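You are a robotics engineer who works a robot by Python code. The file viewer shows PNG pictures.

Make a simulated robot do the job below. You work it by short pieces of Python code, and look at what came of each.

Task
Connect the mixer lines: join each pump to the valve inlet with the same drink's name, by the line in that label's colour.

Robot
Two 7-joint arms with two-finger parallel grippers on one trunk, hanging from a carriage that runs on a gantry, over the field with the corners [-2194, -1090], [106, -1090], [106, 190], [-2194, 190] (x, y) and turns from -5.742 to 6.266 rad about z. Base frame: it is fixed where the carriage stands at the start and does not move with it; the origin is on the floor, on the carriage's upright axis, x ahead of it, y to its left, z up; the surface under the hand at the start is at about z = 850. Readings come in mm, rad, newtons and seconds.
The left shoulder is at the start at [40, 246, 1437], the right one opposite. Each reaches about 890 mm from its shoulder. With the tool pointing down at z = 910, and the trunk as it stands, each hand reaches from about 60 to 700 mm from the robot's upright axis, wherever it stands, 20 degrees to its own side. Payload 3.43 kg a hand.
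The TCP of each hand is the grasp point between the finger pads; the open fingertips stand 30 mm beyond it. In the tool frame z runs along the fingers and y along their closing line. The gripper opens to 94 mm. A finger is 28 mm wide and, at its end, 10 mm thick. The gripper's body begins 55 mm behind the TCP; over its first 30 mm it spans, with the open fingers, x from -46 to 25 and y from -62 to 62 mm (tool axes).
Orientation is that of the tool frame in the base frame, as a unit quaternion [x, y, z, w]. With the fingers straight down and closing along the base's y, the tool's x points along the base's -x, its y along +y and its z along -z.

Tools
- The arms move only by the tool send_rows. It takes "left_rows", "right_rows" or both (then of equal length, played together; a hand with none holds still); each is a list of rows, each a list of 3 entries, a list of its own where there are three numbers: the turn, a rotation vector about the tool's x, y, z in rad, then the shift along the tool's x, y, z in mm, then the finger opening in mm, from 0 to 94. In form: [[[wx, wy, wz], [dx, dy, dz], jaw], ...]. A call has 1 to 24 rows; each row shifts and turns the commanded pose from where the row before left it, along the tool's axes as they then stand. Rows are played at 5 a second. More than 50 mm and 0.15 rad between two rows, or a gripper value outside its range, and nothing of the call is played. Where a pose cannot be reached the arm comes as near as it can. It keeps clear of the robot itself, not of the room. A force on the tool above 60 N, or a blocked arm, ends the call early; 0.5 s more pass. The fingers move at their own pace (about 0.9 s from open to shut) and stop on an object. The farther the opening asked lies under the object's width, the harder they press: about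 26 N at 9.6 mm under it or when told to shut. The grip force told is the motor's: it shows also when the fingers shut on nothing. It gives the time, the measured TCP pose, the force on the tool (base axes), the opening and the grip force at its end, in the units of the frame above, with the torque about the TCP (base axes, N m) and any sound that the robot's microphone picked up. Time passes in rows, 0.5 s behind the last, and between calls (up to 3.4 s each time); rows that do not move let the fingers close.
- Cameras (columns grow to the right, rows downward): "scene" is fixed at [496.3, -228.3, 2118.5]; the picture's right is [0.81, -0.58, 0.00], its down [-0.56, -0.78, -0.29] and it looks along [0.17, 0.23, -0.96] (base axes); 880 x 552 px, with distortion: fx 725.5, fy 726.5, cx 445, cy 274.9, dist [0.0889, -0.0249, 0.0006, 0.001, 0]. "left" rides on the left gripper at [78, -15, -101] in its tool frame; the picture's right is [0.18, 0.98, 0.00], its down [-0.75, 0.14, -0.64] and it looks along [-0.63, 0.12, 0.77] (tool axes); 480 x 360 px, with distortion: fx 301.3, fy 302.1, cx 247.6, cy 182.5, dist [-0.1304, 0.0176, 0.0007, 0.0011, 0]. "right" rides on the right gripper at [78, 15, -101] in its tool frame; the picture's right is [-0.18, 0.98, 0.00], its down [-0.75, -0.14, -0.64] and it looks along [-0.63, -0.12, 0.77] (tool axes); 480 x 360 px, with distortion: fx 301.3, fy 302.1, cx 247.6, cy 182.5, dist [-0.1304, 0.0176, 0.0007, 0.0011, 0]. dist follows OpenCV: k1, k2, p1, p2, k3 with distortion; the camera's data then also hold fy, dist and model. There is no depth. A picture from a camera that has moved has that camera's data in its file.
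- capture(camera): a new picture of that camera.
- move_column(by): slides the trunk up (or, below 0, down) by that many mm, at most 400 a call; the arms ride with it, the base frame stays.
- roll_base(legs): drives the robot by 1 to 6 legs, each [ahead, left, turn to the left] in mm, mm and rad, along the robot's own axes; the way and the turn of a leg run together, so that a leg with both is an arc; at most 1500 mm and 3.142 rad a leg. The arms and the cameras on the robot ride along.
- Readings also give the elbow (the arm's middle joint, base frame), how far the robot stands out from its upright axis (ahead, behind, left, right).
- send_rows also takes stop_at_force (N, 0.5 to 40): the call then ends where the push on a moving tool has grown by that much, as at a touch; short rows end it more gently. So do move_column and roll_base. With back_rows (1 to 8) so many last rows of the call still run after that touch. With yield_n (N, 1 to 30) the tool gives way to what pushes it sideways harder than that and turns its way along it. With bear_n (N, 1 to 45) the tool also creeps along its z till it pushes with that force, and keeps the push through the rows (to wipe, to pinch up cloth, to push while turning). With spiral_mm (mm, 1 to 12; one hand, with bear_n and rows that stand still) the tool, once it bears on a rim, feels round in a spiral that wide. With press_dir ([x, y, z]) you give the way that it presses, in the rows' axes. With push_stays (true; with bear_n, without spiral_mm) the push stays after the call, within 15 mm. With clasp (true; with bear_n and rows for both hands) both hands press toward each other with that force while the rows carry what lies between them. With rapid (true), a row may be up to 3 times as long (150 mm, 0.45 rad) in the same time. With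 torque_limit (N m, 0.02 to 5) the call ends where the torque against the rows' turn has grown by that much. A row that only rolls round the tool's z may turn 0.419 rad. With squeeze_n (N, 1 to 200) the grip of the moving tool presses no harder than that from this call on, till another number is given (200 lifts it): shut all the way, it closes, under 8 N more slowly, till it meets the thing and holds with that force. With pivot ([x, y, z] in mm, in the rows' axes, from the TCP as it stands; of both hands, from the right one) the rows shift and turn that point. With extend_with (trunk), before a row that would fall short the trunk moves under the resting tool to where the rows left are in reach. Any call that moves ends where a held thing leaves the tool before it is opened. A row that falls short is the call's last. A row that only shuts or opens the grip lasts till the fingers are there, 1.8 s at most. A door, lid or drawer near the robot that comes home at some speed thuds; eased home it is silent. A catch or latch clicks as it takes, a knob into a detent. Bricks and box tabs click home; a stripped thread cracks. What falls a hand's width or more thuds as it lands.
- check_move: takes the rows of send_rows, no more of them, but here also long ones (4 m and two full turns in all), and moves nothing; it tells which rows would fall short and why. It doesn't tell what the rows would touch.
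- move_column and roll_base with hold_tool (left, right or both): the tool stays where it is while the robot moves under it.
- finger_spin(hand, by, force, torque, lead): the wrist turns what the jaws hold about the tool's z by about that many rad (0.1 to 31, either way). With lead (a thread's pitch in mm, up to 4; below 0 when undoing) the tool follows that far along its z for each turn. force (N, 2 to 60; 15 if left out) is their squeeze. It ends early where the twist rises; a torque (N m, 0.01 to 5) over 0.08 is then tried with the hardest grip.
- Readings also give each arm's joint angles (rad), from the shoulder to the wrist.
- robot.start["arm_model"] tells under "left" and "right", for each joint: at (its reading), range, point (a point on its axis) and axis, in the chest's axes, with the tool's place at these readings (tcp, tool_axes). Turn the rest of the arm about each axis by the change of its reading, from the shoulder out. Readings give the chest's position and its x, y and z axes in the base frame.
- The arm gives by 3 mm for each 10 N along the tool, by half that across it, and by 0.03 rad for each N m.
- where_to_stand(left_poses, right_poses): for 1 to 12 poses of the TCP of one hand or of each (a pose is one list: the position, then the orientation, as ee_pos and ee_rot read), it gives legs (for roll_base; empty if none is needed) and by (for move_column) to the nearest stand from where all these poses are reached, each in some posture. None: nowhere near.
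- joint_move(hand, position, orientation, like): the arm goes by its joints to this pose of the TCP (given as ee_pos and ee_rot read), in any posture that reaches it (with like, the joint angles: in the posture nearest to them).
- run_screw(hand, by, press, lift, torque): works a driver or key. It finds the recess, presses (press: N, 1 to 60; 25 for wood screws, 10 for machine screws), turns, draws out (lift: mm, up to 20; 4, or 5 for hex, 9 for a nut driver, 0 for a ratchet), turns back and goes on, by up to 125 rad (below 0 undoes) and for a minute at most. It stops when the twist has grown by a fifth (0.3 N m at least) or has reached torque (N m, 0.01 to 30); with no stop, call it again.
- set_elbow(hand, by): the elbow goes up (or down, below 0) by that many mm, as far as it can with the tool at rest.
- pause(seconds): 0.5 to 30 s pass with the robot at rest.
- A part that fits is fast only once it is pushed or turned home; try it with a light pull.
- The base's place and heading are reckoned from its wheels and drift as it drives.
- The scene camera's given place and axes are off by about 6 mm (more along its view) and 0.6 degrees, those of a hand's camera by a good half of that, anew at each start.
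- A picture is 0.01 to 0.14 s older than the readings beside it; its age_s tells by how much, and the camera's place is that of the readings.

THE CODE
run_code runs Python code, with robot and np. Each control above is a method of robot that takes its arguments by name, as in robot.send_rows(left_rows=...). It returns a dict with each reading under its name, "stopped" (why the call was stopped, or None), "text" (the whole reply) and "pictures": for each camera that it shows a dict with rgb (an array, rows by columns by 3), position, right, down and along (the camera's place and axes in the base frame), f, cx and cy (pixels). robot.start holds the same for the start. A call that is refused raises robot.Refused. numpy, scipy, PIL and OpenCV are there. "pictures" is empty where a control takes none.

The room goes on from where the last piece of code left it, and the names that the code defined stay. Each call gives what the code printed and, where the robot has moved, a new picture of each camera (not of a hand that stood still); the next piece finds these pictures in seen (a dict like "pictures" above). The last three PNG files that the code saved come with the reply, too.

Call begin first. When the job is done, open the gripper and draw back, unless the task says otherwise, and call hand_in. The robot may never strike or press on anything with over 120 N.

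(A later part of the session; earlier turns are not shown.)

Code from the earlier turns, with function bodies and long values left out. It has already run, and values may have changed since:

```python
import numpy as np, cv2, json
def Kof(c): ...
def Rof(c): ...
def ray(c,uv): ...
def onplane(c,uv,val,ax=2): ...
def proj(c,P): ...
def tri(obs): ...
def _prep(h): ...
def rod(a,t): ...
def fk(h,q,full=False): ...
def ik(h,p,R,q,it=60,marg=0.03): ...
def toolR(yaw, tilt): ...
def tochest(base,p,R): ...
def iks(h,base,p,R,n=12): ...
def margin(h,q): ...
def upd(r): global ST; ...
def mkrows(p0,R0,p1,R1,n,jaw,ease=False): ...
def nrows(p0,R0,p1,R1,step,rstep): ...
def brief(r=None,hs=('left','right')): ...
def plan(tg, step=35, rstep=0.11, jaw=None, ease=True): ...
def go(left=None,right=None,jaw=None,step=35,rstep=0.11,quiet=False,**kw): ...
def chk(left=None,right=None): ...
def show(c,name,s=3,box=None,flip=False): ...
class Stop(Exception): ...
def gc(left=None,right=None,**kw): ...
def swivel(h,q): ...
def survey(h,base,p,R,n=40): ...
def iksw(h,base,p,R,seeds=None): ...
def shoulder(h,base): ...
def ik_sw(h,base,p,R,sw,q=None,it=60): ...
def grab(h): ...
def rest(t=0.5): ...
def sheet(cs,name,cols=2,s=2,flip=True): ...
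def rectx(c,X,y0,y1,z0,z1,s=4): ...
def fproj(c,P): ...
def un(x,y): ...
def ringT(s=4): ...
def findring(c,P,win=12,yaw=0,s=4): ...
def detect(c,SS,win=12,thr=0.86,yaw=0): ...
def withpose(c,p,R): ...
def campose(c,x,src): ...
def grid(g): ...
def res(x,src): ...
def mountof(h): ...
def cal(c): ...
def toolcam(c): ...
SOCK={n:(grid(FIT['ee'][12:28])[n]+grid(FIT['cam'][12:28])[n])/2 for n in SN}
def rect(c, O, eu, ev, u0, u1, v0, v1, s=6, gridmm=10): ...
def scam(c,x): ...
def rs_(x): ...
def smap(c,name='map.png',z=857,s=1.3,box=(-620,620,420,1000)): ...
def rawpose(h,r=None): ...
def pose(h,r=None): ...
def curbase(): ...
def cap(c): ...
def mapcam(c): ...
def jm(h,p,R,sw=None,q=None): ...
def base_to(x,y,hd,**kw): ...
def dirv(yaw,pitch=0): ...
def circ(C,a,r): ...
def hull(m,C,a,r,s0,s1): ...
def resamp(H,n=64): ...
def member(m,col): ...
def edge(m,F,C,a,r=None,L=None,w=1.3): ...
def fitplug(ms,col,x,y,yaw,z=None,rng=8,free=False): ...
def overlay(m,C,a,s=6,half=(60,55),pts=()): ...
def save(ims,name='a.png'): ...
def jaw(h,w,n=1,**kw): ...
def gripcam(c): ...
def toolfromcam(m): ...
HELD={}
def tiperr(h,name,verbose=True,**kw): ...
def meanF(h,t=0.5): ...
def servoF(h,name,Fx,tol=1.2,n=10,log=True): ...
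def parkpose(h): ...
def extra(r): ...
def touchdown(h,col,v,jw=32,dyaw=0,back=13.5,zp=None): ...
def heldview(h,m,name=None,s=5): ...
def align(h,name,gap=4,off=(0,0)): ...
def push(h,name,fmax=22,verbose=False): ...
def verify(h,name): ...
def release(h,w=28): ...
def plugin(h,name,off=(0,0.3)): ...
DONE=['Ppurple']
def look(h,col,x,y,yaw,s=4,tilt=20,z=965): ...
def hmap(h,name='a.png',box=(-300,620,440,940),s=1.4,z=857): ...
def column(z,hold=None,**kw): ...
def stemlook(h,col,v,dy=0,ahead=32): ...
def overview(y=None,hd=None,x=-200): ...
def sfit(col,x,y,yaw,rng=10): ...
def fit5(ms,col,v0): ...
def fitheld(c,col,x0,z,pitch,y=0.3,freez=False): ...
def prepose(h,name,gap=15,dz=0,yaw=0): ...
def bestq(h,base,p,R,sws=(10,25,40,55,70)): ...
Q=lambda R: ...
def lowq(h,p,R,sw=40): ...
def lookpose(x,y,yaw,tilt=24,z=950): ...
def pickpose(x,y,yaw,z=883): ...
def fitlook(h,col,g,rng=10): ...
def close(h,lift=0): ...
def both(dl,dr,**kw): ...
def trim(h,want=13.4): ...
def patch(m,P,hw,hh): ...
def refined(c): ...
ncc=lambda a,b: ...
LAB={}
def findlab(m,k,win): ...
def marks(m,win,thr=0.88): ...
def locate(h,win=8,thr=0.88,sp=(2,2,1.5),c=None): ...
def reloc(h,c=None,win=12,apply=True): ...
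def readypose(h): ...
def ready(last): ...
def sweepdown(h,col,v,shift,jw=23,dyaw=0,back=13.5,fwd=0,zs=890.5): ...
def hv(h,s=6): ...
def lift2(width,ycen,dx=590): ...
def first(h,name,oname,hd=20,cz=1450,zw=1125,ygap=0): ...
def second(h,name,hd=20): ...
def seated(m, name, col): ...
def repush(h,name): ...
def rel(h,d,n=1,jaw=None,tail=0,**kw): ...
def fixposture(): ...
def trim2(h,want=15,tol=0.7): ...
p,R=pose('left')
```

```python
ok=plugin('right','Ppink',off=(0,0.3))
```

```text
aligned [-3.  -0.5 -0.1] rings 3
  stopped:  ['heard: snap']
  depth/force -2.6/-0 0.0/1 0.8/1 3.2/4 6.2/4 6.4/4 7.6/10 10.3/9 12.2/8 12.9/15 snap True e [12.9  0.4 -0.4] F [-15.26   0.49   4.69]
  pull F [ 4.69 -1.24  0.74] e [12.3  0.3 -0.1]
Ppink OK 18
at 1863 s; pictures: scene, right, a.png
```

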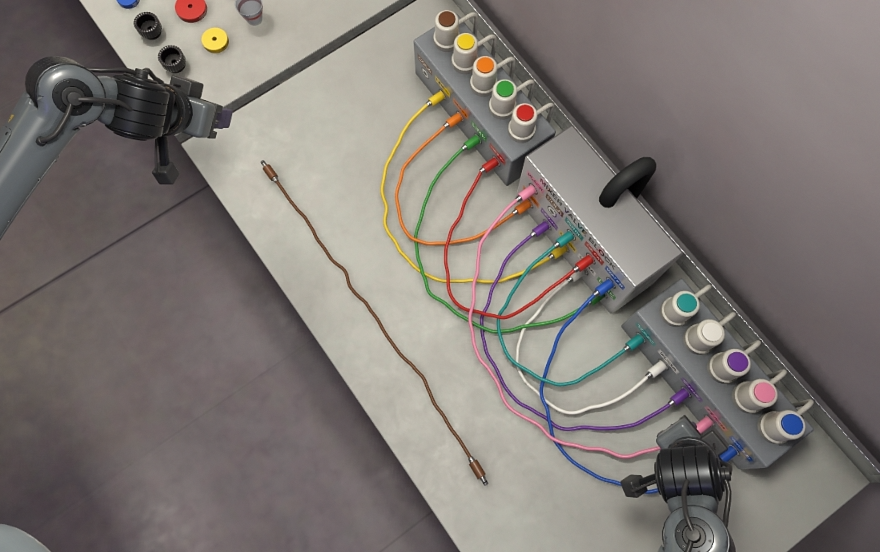

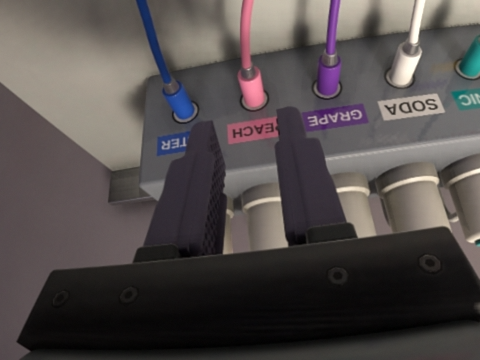

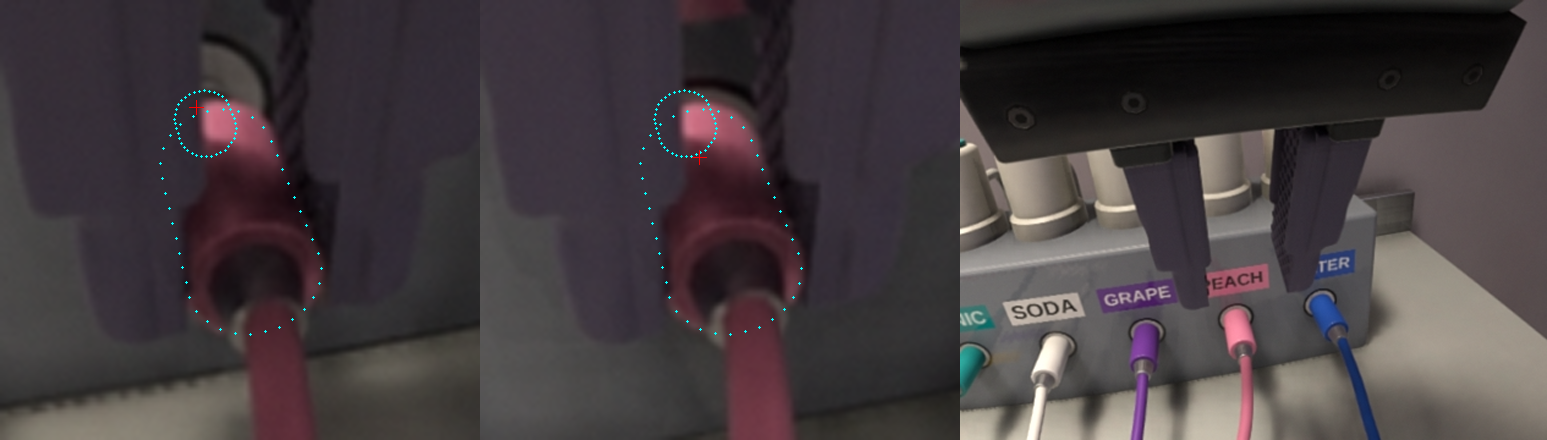

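```python
ready('right'); overview(0,0); fixposture()
base_to(25,98,0); column(1430)
gc(left=lookpose(578,428,90),right=lookpose(571,-232,-92),jaw=60);rest()
vl,i1=fitlook('left','brown',(578,428,90))
vr,i2=fitlook('right','brown',(571,-232,-92))
save([i1,i2]);brief()
```

```text
column None [] [97.6, -239.4, 1581.7]
left swivel 55 [ 0.41  0.62 -0.54  1.63 -1.04 -1.24  2.07]
right swivel 37 [ 0.2   0.47 -0.32  1.7  -0.54 -1.36  1.42]
base None [] [-197.8   -2.5    0.4 1580.6]
base None [] [  26.3  103.3    0.7 1579.4]
column None [] [27.1, 103.0, 1431.1]
  left p [577.6 391.5 949.5] yaw 90.2 tilt 24.2 roll -0.0 F [0.7 0.  0.8] w 60.5 g 0.0 q [ 0.49  0.21 -0.29  1.19 -0.7  -1.73  2.42]
  right p [ 571.6 -195.1  950.3] yaw -92.0 tilt 24.3 roll -0.1 F [ 0.9  0.1 -1.1] w 60.5 g 0.0 q [ 0.41  0.28 -0.41  1.32 -0.03 -1.75  1.91]
  left plug [576.  427.8  90.4] 0.37
  right plug [ 569.8 -231.9  -94.5] 0.41
  left p [577.6 391.6 949.5] yaw 90.2 tilt 24.2 roll -0.0 F [ 1.  -0.1  0.3] w 60.5 g 0.1 q [ 0.49  0.21 -0.29  1.19 -0.7  -1.73  2.42]
  right p [ 571.6 -195.1  950.3] yaw -92.0 tilt 24.3 roll -0.1 F [-0.4 -0.4  0.2] w 60.5 g 0.1 q [ 0.41  0.28 -0.41  1.32 -0.03 -1.75  1.91]
at 1880 s; pictures: scene, right, left, map.png, a.png
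```

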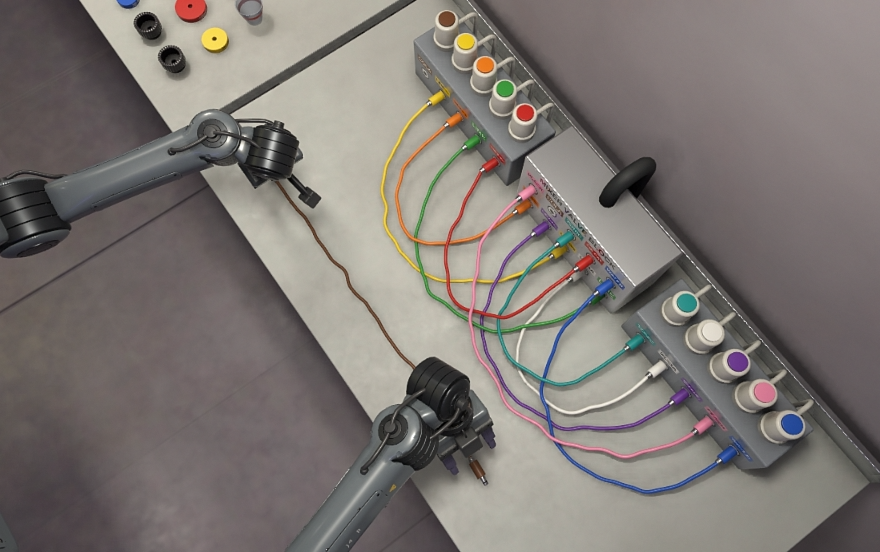

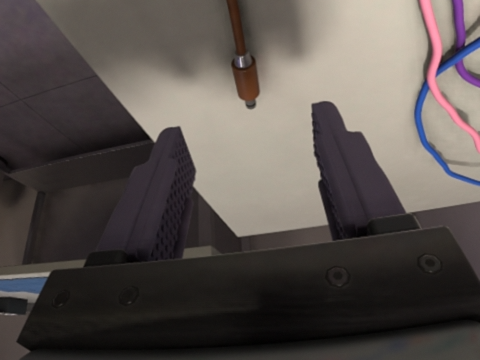

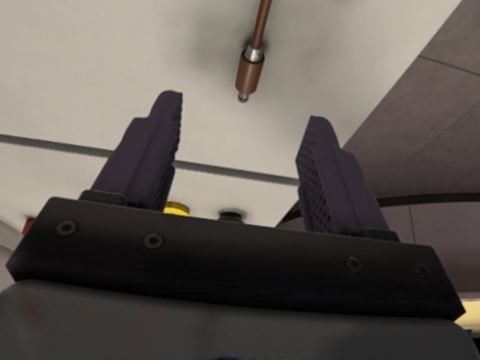

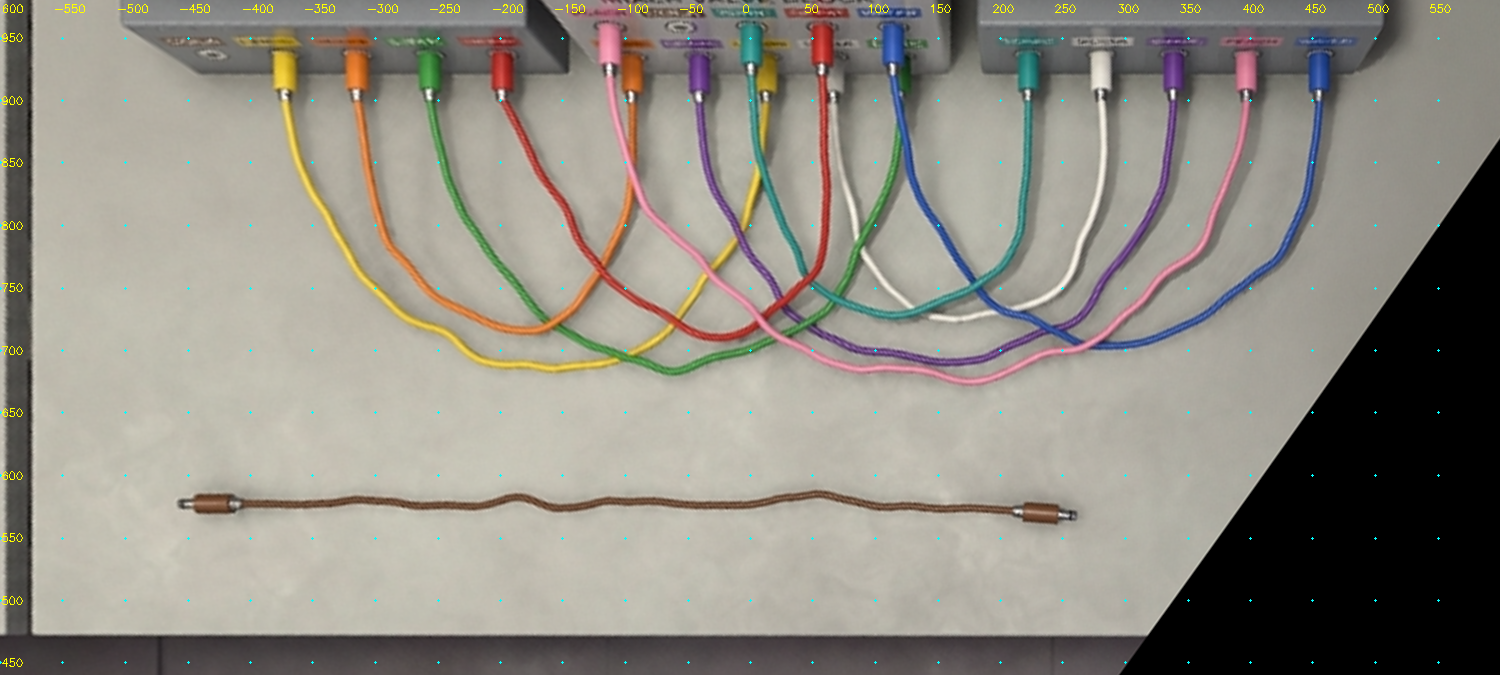

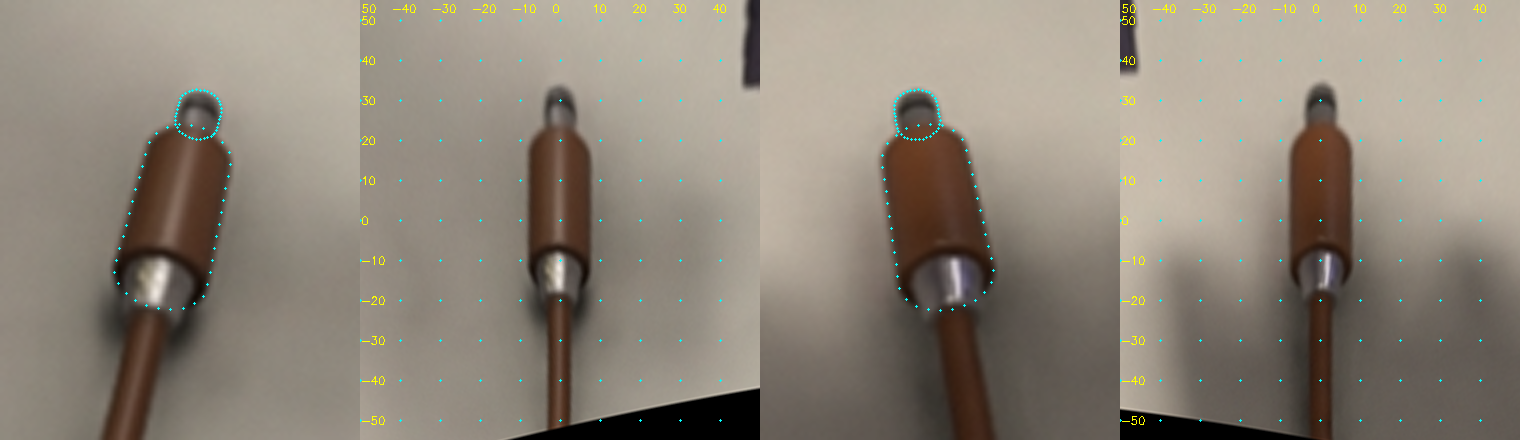

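```python
i1=touchdown('left','brown',vl,jw=26,back=15)
i2=touchdown('right','brown',vr,jw=26,back=15)
i1=trim2('left',15,tol=0.8);i2=trim2('right',15,tol=0.8)
for h in('left','right'):
    print(h,np.round(fitheld(HELD[h]['c'],'brown',15,-23,2)[0],1))
save([i1,i2]);brief()
```

```text
in hand frame [14.1  2.7 -0.2] 0.32
  stopped: stopped in row 11 (left hand): t []
  left p [573.5 412.  883.3] yaw 90.3 tilt 29.5 roll -0.1 F [ 0.4 -1.1  1. ] w 26.2 g 0.4 q [ 0.57  0.28 -0.58  0.96 -0.62 -1.51  2.53]
  at touch [14.9 -0.5 -0.1] 0.3
  in hand frame [13.6 -0.3 -0.1] 0.38
  right p [ 572.2 -215.3  883.4] yaw -94.6 tilt 29.8 roll -0.0 F [-0.9  0.1  0.9] w 26.2 g 0.1 q [ 0.47  0.28 -0.56  1.05  0.03 -1.59  1.99]
  at touch [17.1  0.4  0.1] 0.37
  stopped: stopped in row 5 (right hand): t []
  trimmed right [14.  -0.2  0.2] 0.35
left [14.7 -0.5 -0.2  0.9]
right [13.9 -0.2  0.3  1. ]
  left p [573.5 412.1 883.3] yaw 90.3 tilt 29.5 roll -0.1 F [ 0.2  0.2 -0.3] w 26.1 g 0.0 q [ 0.57  0.28 -0.58  0.96 -0.62 -1.51  2.53]
  right p [ 571.6 -217.5  882.7] yaw -94.5 tilt 29.8 roll 0.0 F [-0.4  0.   0.1] w 26.2 g 0.0 q [ 0.47  0.28 -0.55  1.05  0.03 -1.58  1.99]
at 1898 s; pictures: scene, right, left, a.png
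```

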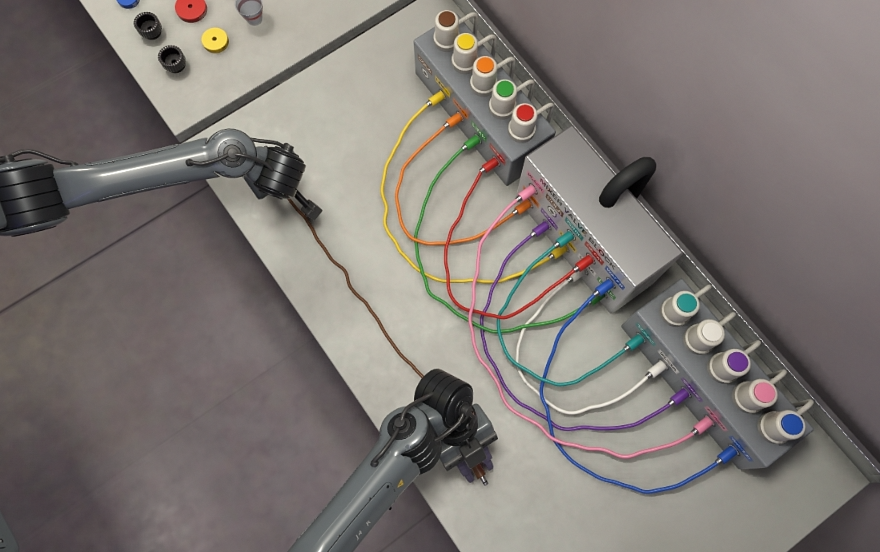

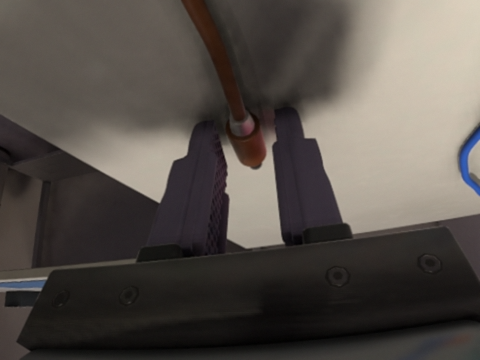

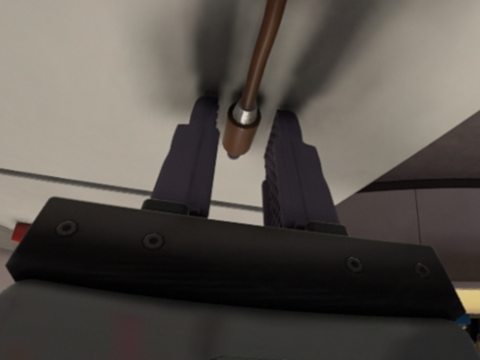

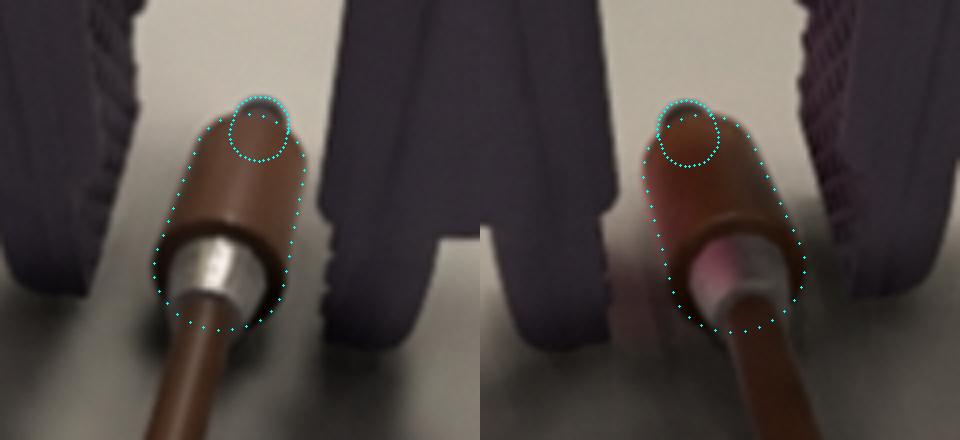

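```python
i2=trim2('right',15,tol=0.8)
close('left');close('right')
save([hv('left'),hv('right')])
lift2(380,183);brief()
```

```text
stopped: stopped in row 6 (right hand): t []
  trimmed right [15.5  1.8  0.2] 0.35
  left width 14.5 grip 25.9
  right width 14.7 grip 25.8
column None [] [26.2, 102.0, 1620.8]
  left p [ 617.9  292.2 1120.7] yaw 2.8 tilt 30.2 roll 0.1 F [-0.7  0.  -0.4] w 14.6 g 25.9 q [ 0.78  0.56 -1.2   1.37 -0.66 -0.83  1.77]
  right p [ 615.5  -88.  1120.4] yaw -3.2 tilt 29.9 roll -0.3 F [-0.7  0.8 -0.1] w 14.4 g 26.2 q [ 0.47  0.46 -0.73  1.41 -0.54 -1.    1.31]
base None [] [ 100.4  181.2    0.7 1621.6]
  left p [ 689.9  370.7 1119.2] yaw 3.0 tilt 30.3 roll 0.0 F [ 0.2  0.6 -0.7] w 14.5 g 25.6 q [ 0.78  0.56 -1.2   1.37 -0.66 -0.83  1.77]
  right p [ 688.3   -6.7 1120.3] yaw -3.2 tilt 29.9 roll -0.3 F [ 0.4 -0.2 -0.5] w 14.3 g 26.2 q [ 0.47  0.46 -0.73  1.41 -0.54 -1.01  1.31]
at 1926 s; pictures: scene, right, left, a.png
```

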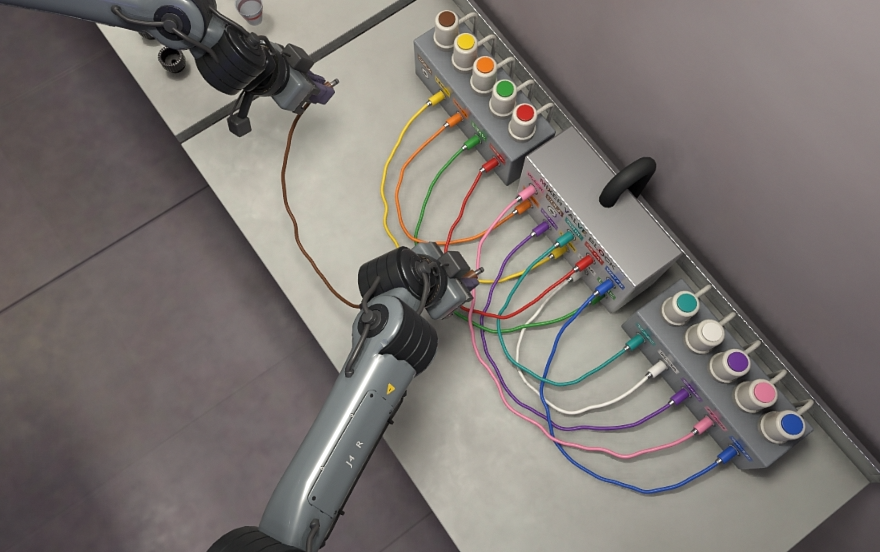

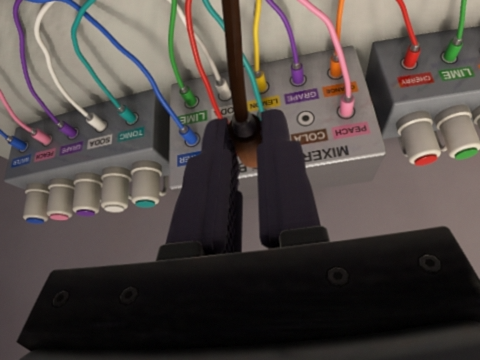

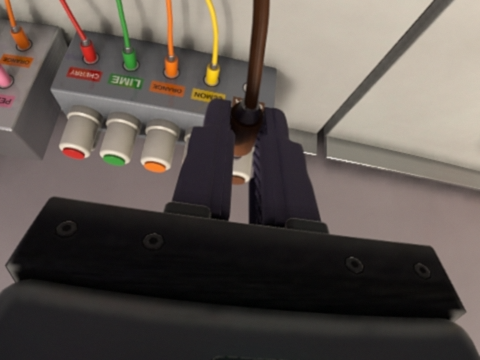

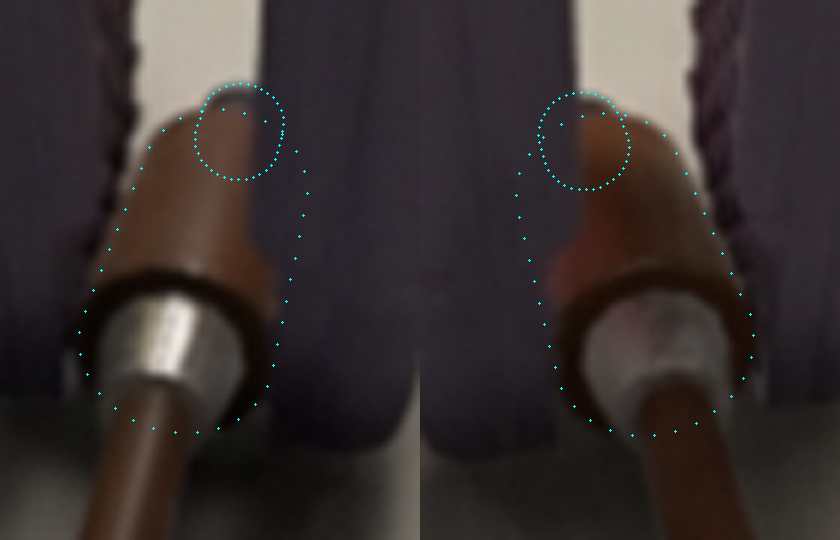

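```python
r=first('left','Pbrown','Vbrown',hd=16);brief()
```

```text
column None [] [99.4, 182.1, 1452.0]
base None [] [  99.6  182.   -15.3 1452. ]
  left p [864.8 405.3 924. ] yaw -0.1 tilt 29.9 roll -0.1 F [-0.3  0.1  0. ] w 14.5 g 26.2 q [ 0.87  0.54 -1.02  0.65 -0.57 -0.43  1.44]
  tip-socket [-13.8  -1.3  -0.1] axis yaw -0.0 pitch -0.2 rings 0 corr [0 0 0] rms 0.00
  left p [864.8 405.2 924.3] yaw -0.0 tilt 29.9 roll -0.1 F [-0.5  0.  -0.6] w 14.5 g 26.0 q [ 0.87  0.54 -1.02  0.65 -0.57 -0.43  1.44]
  right p [ 748.    37.5 1122.6] yaw 0.8 tilt 30.3 roll 0.0 F [0.8 0.4 0. ] w 14.3 g 26.0 q [ 0.86 -0.04 -0.62  1.09 -0.87 -1.2   1.21]
at 1939 s; pictures: scene, right, left
```

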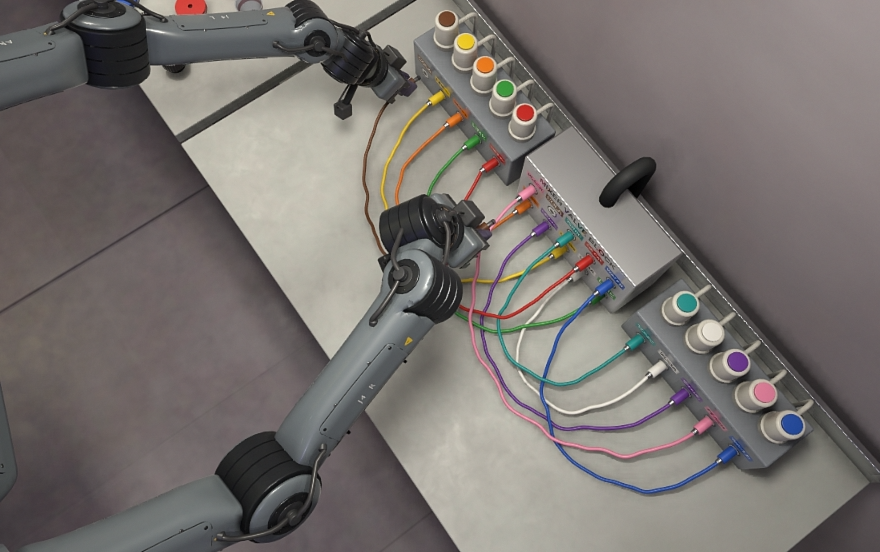

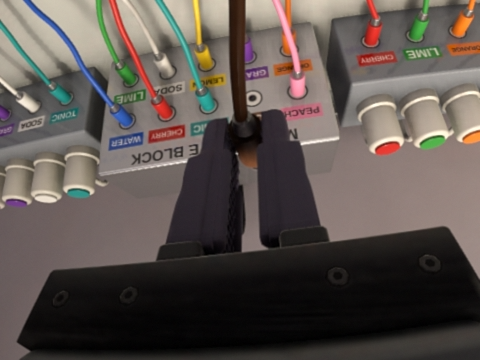

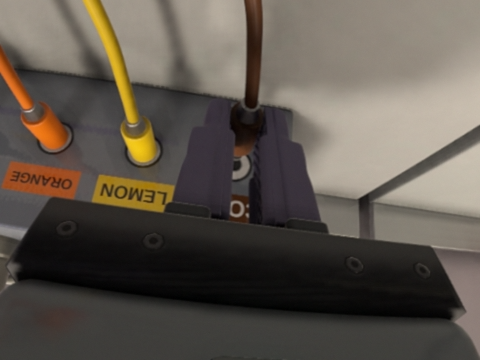

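```python
c=cap('left');m=mapcam(c)
print(list(LAB.keys()))
print({k:findlab(m,k,8) for k in LAB if findlab(m,k,8)})
pts=[SOCK[n] for n in('Pbrown','Pyellow','Porange')]+[LAB[k][0] for k in LAB]
im=c['rgb'].copy()
for P in pts:
    u=fproj(m,P);cv2.drawMarker(im,(int(round(u[0])),int(round(u[1]))),(0,255,0),cv2.MARKER_CROSS,6,1)
save([cv2.resize(im[::-1,::-1],None,fx=2.5,fy=2.5,interpolation=cv2.INTER_CUBIC)])
```

```text
['Pbrownl', 'Pbrownr', 'Pyellowl', 'Pyellowr', 'Porangel', 'Poranger', 'Pgreenl', 'Pgreenr', 'Predl', 'Predr', 'Pteall', 'Ptealr', 'Pwhitel', 'Pwhiter', 'Ppurplel', 'Ppurpler', 'Ppinkl', 'Ppinkr', 'Pbluel', 'Pbluer', 'Vorangel', 'Voranger', 'Vpurplel', 'Vpurpler', 'Vyellowl', 'Vyellowr', 'Vwhitel', 'Vwhiter', 'Vgreenl', 'Vgreenr', 'Vpinkl', 'Vpinkr', 'Vbrownl', 'Vbrownr', 'Vteall', 'Vtealr', 'Vredl', 'Vredr', 'Vbluel', 'Vbluer']
{'Pbrownl': (array([249.29, 209.91]), 0.5416715145111084, array([921.2 , 419.04, 929.85])), 'Pbrownr': (array([215.39, 204.95]), 0.31382685899734497, array([921.2 , 398.78, 929.71])), 'Pyellowl': (array([154.26, 196.19]), 0.7547817230224609, array([921.2 , 363.01, 929.7 ])), 'Pyellowr': (array([111.76, 190.  ]), 0.8555282950401306, array([921.2 , 338.14, 929.73])), 'Porangel': (array([ 60.47, 182.25]), 0.8553510904312134, array([921.2 , 307.35, 929.74])), 'Poranger': (array([ 21.32, 176.41]), 0.8144370913505554, array([921.2 , 282.76, 929.89]))}
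at 1939 s; pictures: a.png
```

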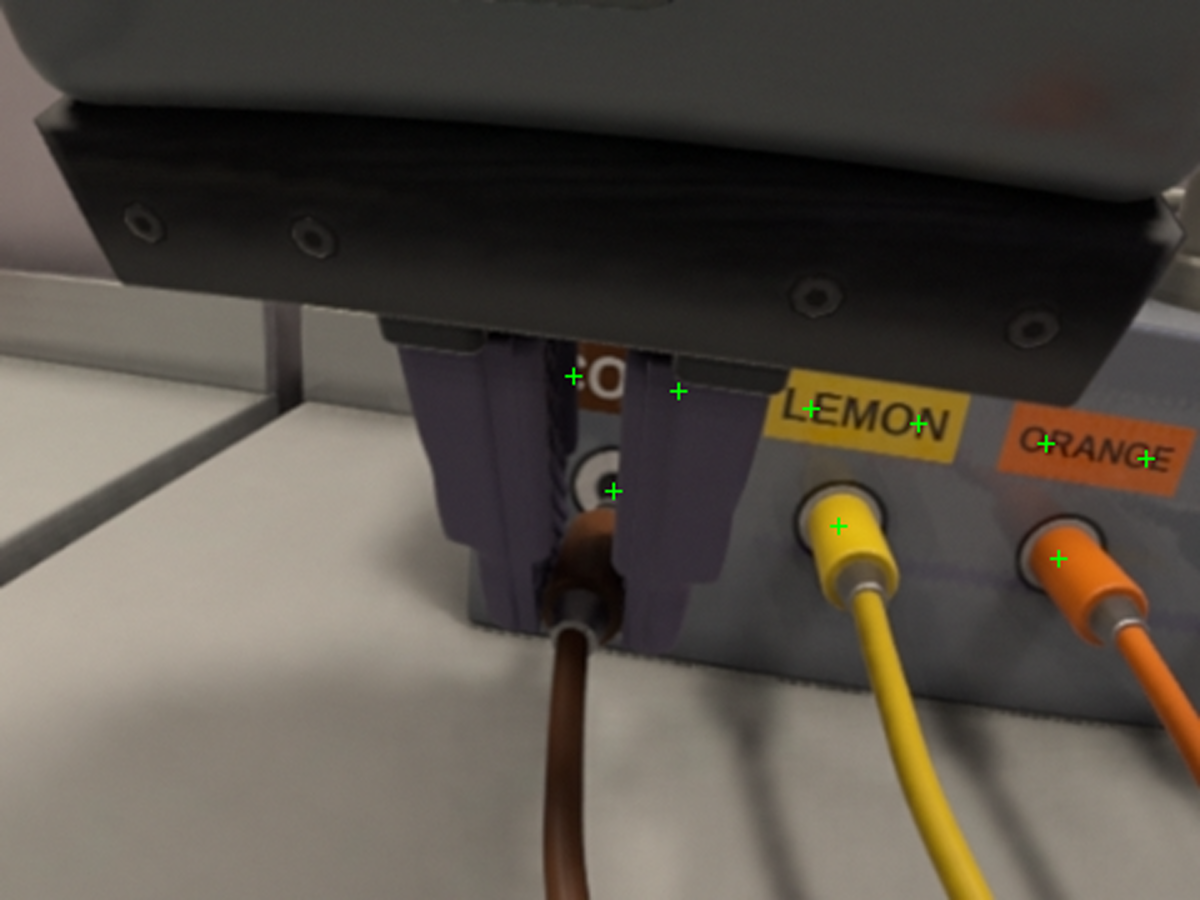

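```python
for k in('Pyellowl','Pyellowr','Porangel','Poranger'):
    print(k,np.round(findlab(m,k,8)[2]-LAB[k][0],2))
LTHR={k:0.72 for k in('Pyellowl','Pyellowr','Porangel','Poranger')}
def marks(m,win,thr=0.88):
    d=detect(m,{n:P for n,P in SOCK.items() if n not in DONE},win,thr);P=[SOCK[n] for n in d];U=[f[0] for f in d.values()];W=[0.25]*len(d)
    for k in LAB:
        f=findlab(m,k,min(win,8))
        if f and f[1]>LTHR.get(k,0.9):P.append(LAB[k][0]);U.append(f[0]);W.append(0.45)
    return np.array(P),np.array(U),np.array(W)
e,m,n=tiperr('left','Pbrown')
im=cv2.resize(m['rgb'],None,fx=4,fy=4,interpolation=cv2.INTER_CUBIC)
for n_ in('Pbrown','Pyellow','Porange'):
    for t in np.linspace(0,2*np.pi,36,endpoint=False):
        u=(fproj(m,SOCK[n_]+11*np.array([0,np.cos(t),np.sin(t)]))+.5)*4-.5
        cv2.circle(im,(int(round(u[0])),int(round(u[1]))),1,(0,255,0),-1)
save([np.ascontiguousarray(im[320:900,0:1200][::-1,::-1])])
```

```text
Pyellowl [ 0.   -0.44  0.24]
Pyellowr [ 0.   -0.31  0.28]
Porangel [ 0.   -0.13  0.28]
Poranger [0.   0.27 0.44]
  tip-socket [-14.9  -0.7  -0.1] axis yaw -0.1 pitch -0.2 rings 4 corr [-1.1  0.7  0.1] rms 0.11
at 1939 s; pictures: a.png
```

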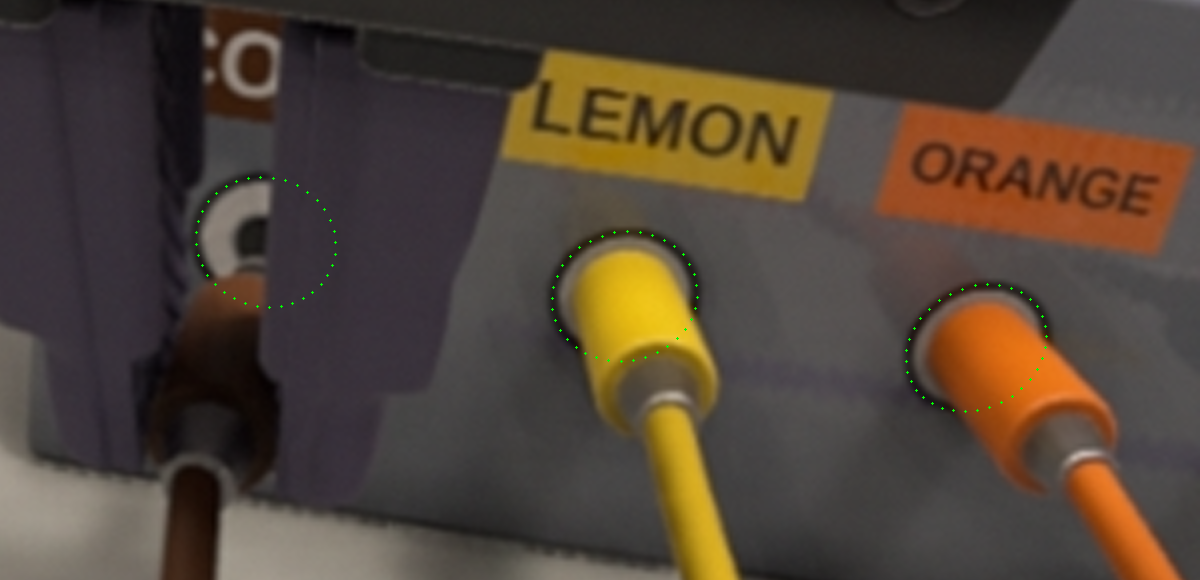

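```python
ok=plugin('left','Pbrown',off=(0.3,0.5))
```

```text
aligned [-3.2  0.8  0.4] rings 3
  stopped:  ['heard: snap']
  depth/force -1.6/-0 0.2/0 1.4/1 3.3/4 7.0/5 8.2/9 8.8/8 9.3/13 12.0/10 12.9/13 13.3/23 snap True e [13.3 -0.2 -1. ] F [-22.79  -1.71  10.33]
  pull F [ 4.71 -0.47 -0.13] e [13.1 -0.2  1. ]
Pbrown OK 19
at 1973 s; pictures: scene, left, a.png
```

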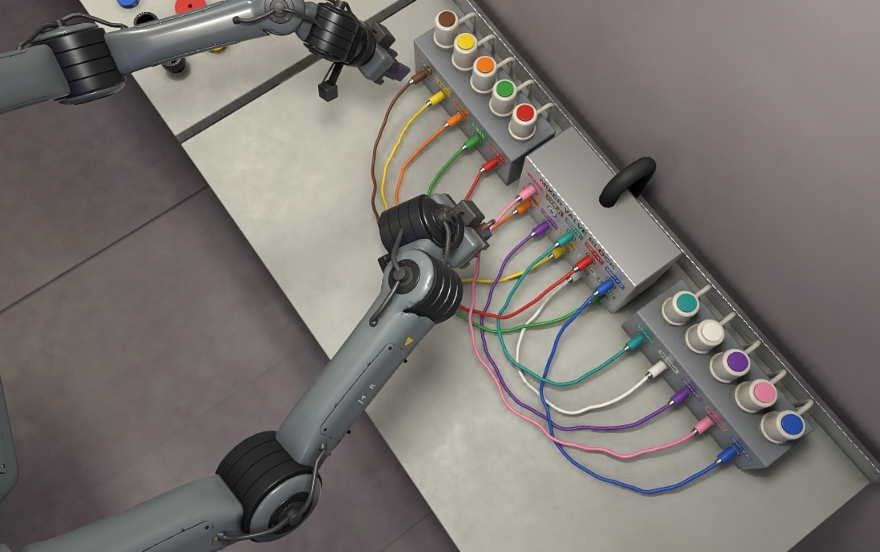

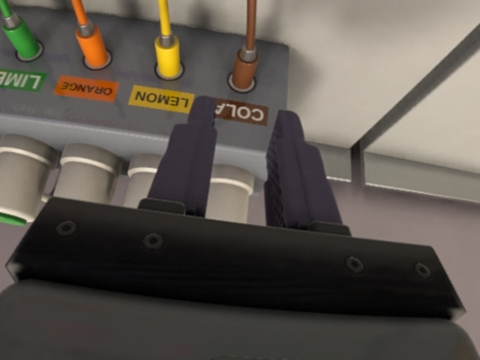

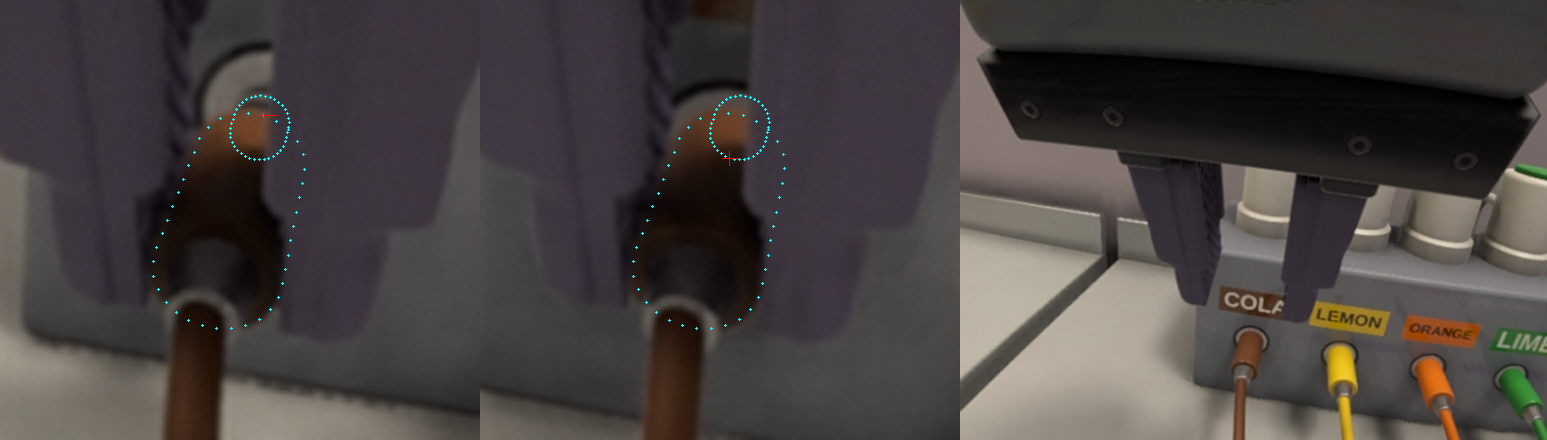

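```python
p,R=pose('left')
gc(left=[(np.array([760,p[1],1110]),R),(np.array([690,370,1170]),toolR(5,30))],quiet=True,step=22)
base_to(98,150,20,hold_tool='right')
h='right';name='Vbrown'
gc(**{h:[prepose(h,name,30,1110-SOCK[name][2]-23),prepose(h,name,18,70),prepose(h,name,14)]},step=20);rest()
r=tiperr(h,name,win=12);brief()
```

```text
base None [] [  98.3  149.6   19.9 1448.3]
  right p [864.6  31.4 980.1] yaw 0.2 tilt 30.1 roll -0.2 F [-0.4 -1.  -0.4] w 14.3 g 25.8 q [ 0.61  0.43 -0.38  1.01 -0.5  -0.96  1.06]
  tip-socket [-14.1   0.   -1.2] axis yaw 0.3 pitch 0.1 rings 6 corr [-0.2  0.7  0.5] rms 0.04
  left p [ 470.5  642.7 1170.8] yaw 40.0 tilt 30.0 roll 0.1 F [-0.4  0.5  0.1] w 28.4 g 0.0 q [ 1.22  1.04 -1.24  1.97 -1.47 -0.64  2.76]
  right p [864.6  31.4 980.4] yaw 0.2 tilt 30.1 roll -0.2 F [ 0.6  0.6 -0.6] w 14.3 g 26.6 q [ 0.61  0.43 -0.38  1.01 -0.5  -0.96  1.06]
at 1986 s; pictures: scene, right, left
```

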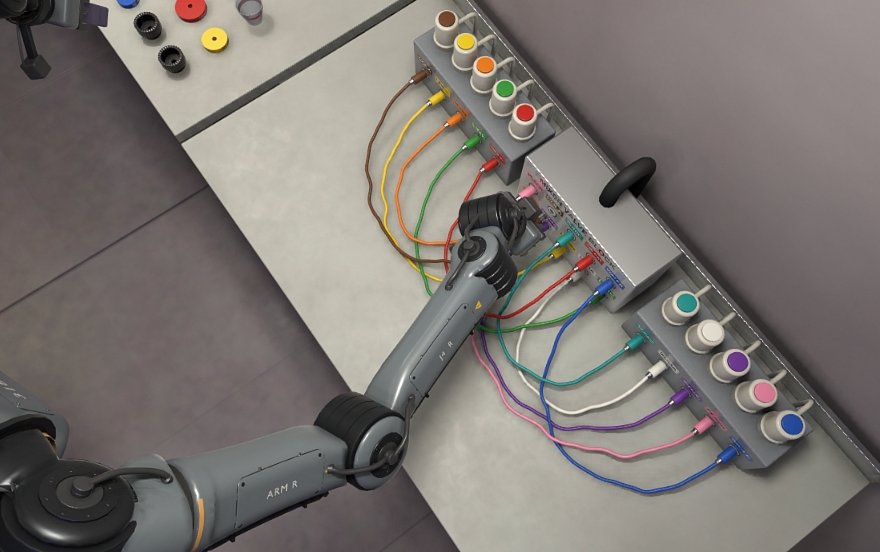

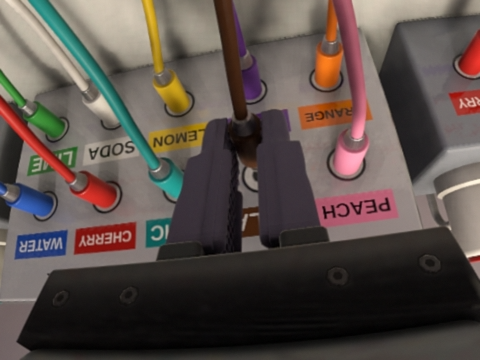

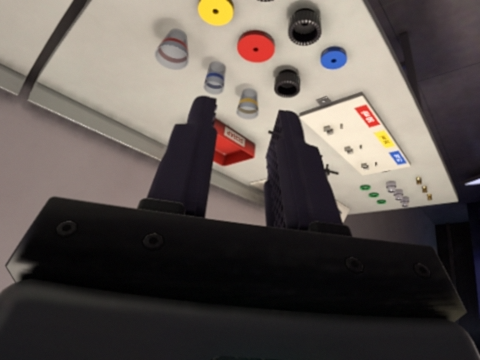

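```python
ok=plugin('right','Vbrown',off=(0,0.4))
```

```text
aligned [-4.3 -0.1  0.1] rings 6
  stopped:  ['heard: snap']
  depth/force -2.5/0 0.0/1 1.5/2 2.8/5 6.2/4 6.9/7 7.5/10 7.7/14 8.1/14 8.7/16 11.4/11 12.4/13 12.5/16 snap True e [12.5  0.1 -0.6] F [-15.71   0.17   2.06]
  pull F [ 4.65  0.08 -0.26] e [12.4  0.   0.9]
Vbrown OK 20
at 2021 s; pictures: scene, right, a.png
```

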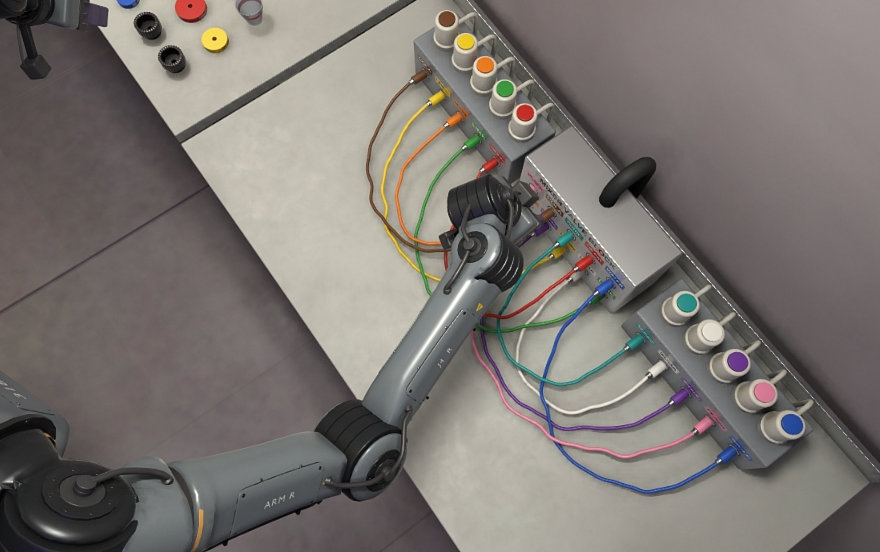

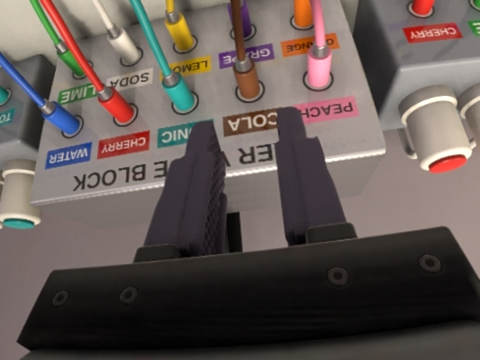

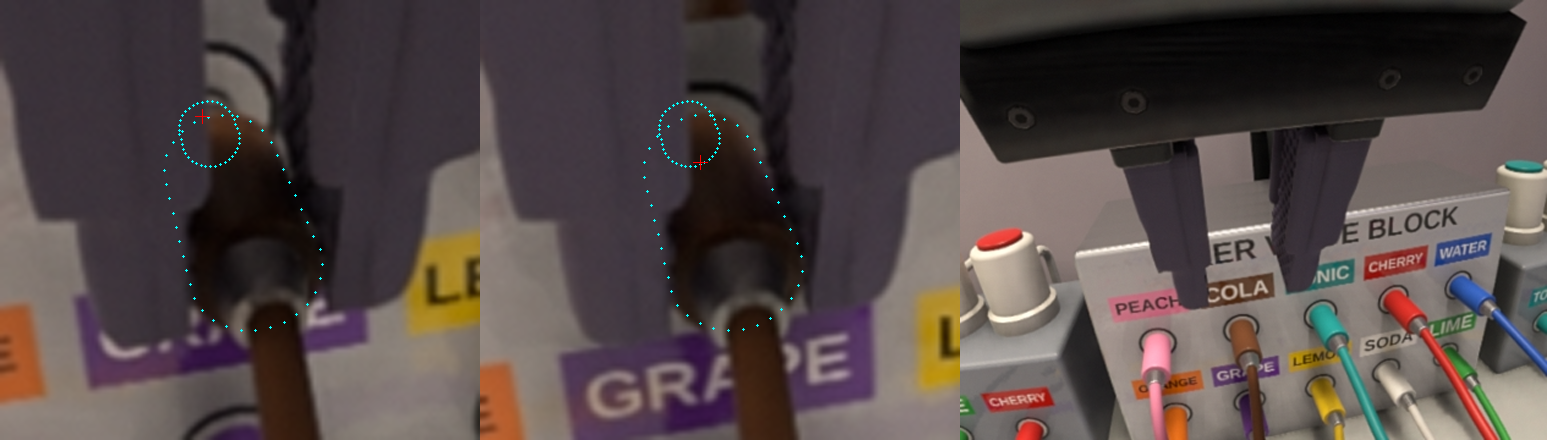

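```python
ready('right'); overview(0,0); fixposture(); brief()
```

```text
column None [] [98.4, 149.9, 1579.0]
left swivel 94 [ 1.    0.8  -1.43  1.6  -1.03 -0.88  2.65]
right swivel 39 [ 0.24  0.49 -0.35  1.67 -0.63 -1.34  1.53]
base None [] [-195.6    0.7    1.  1581.4]
left [ 0.29  0.54 -0.4   1.66 -0.82 -1.31  1.76] True 0.64
None []
  left p [ 340.2  309.3 1131. ] yaw 30.8 tilt 29.9 roll -0.3 F [-0.8  0.9  0. ] w 28.4 g 0.0 q [ 0.28  0.53 -0.39  1.66 -0.78 -1.31  1.71]
  swivel 44 [-54.1, 410.8, 1303.5]
  left p [ 340.2  309.3 1131. ] yaw 30.8 tilt 29.9 roll -0.3 F [-0.8  0.9  0. ] w 28.4 g 0.0 q [ 0.28  0.53 -0.39  1.66 -0.78 -1.31  1.71]
  right p [ 350.7 -289.9 1131.6] yaw -29.0 tilt 30.1 roll -0.2 F [ 0.7  0.3 -0.4] w 28.4 g 0.0 q [ 0.24  0.49 -0.35  1.67 -0.63 -1.34  1.53]
at 2033 s; pictures: scene, right, left, map.png
```

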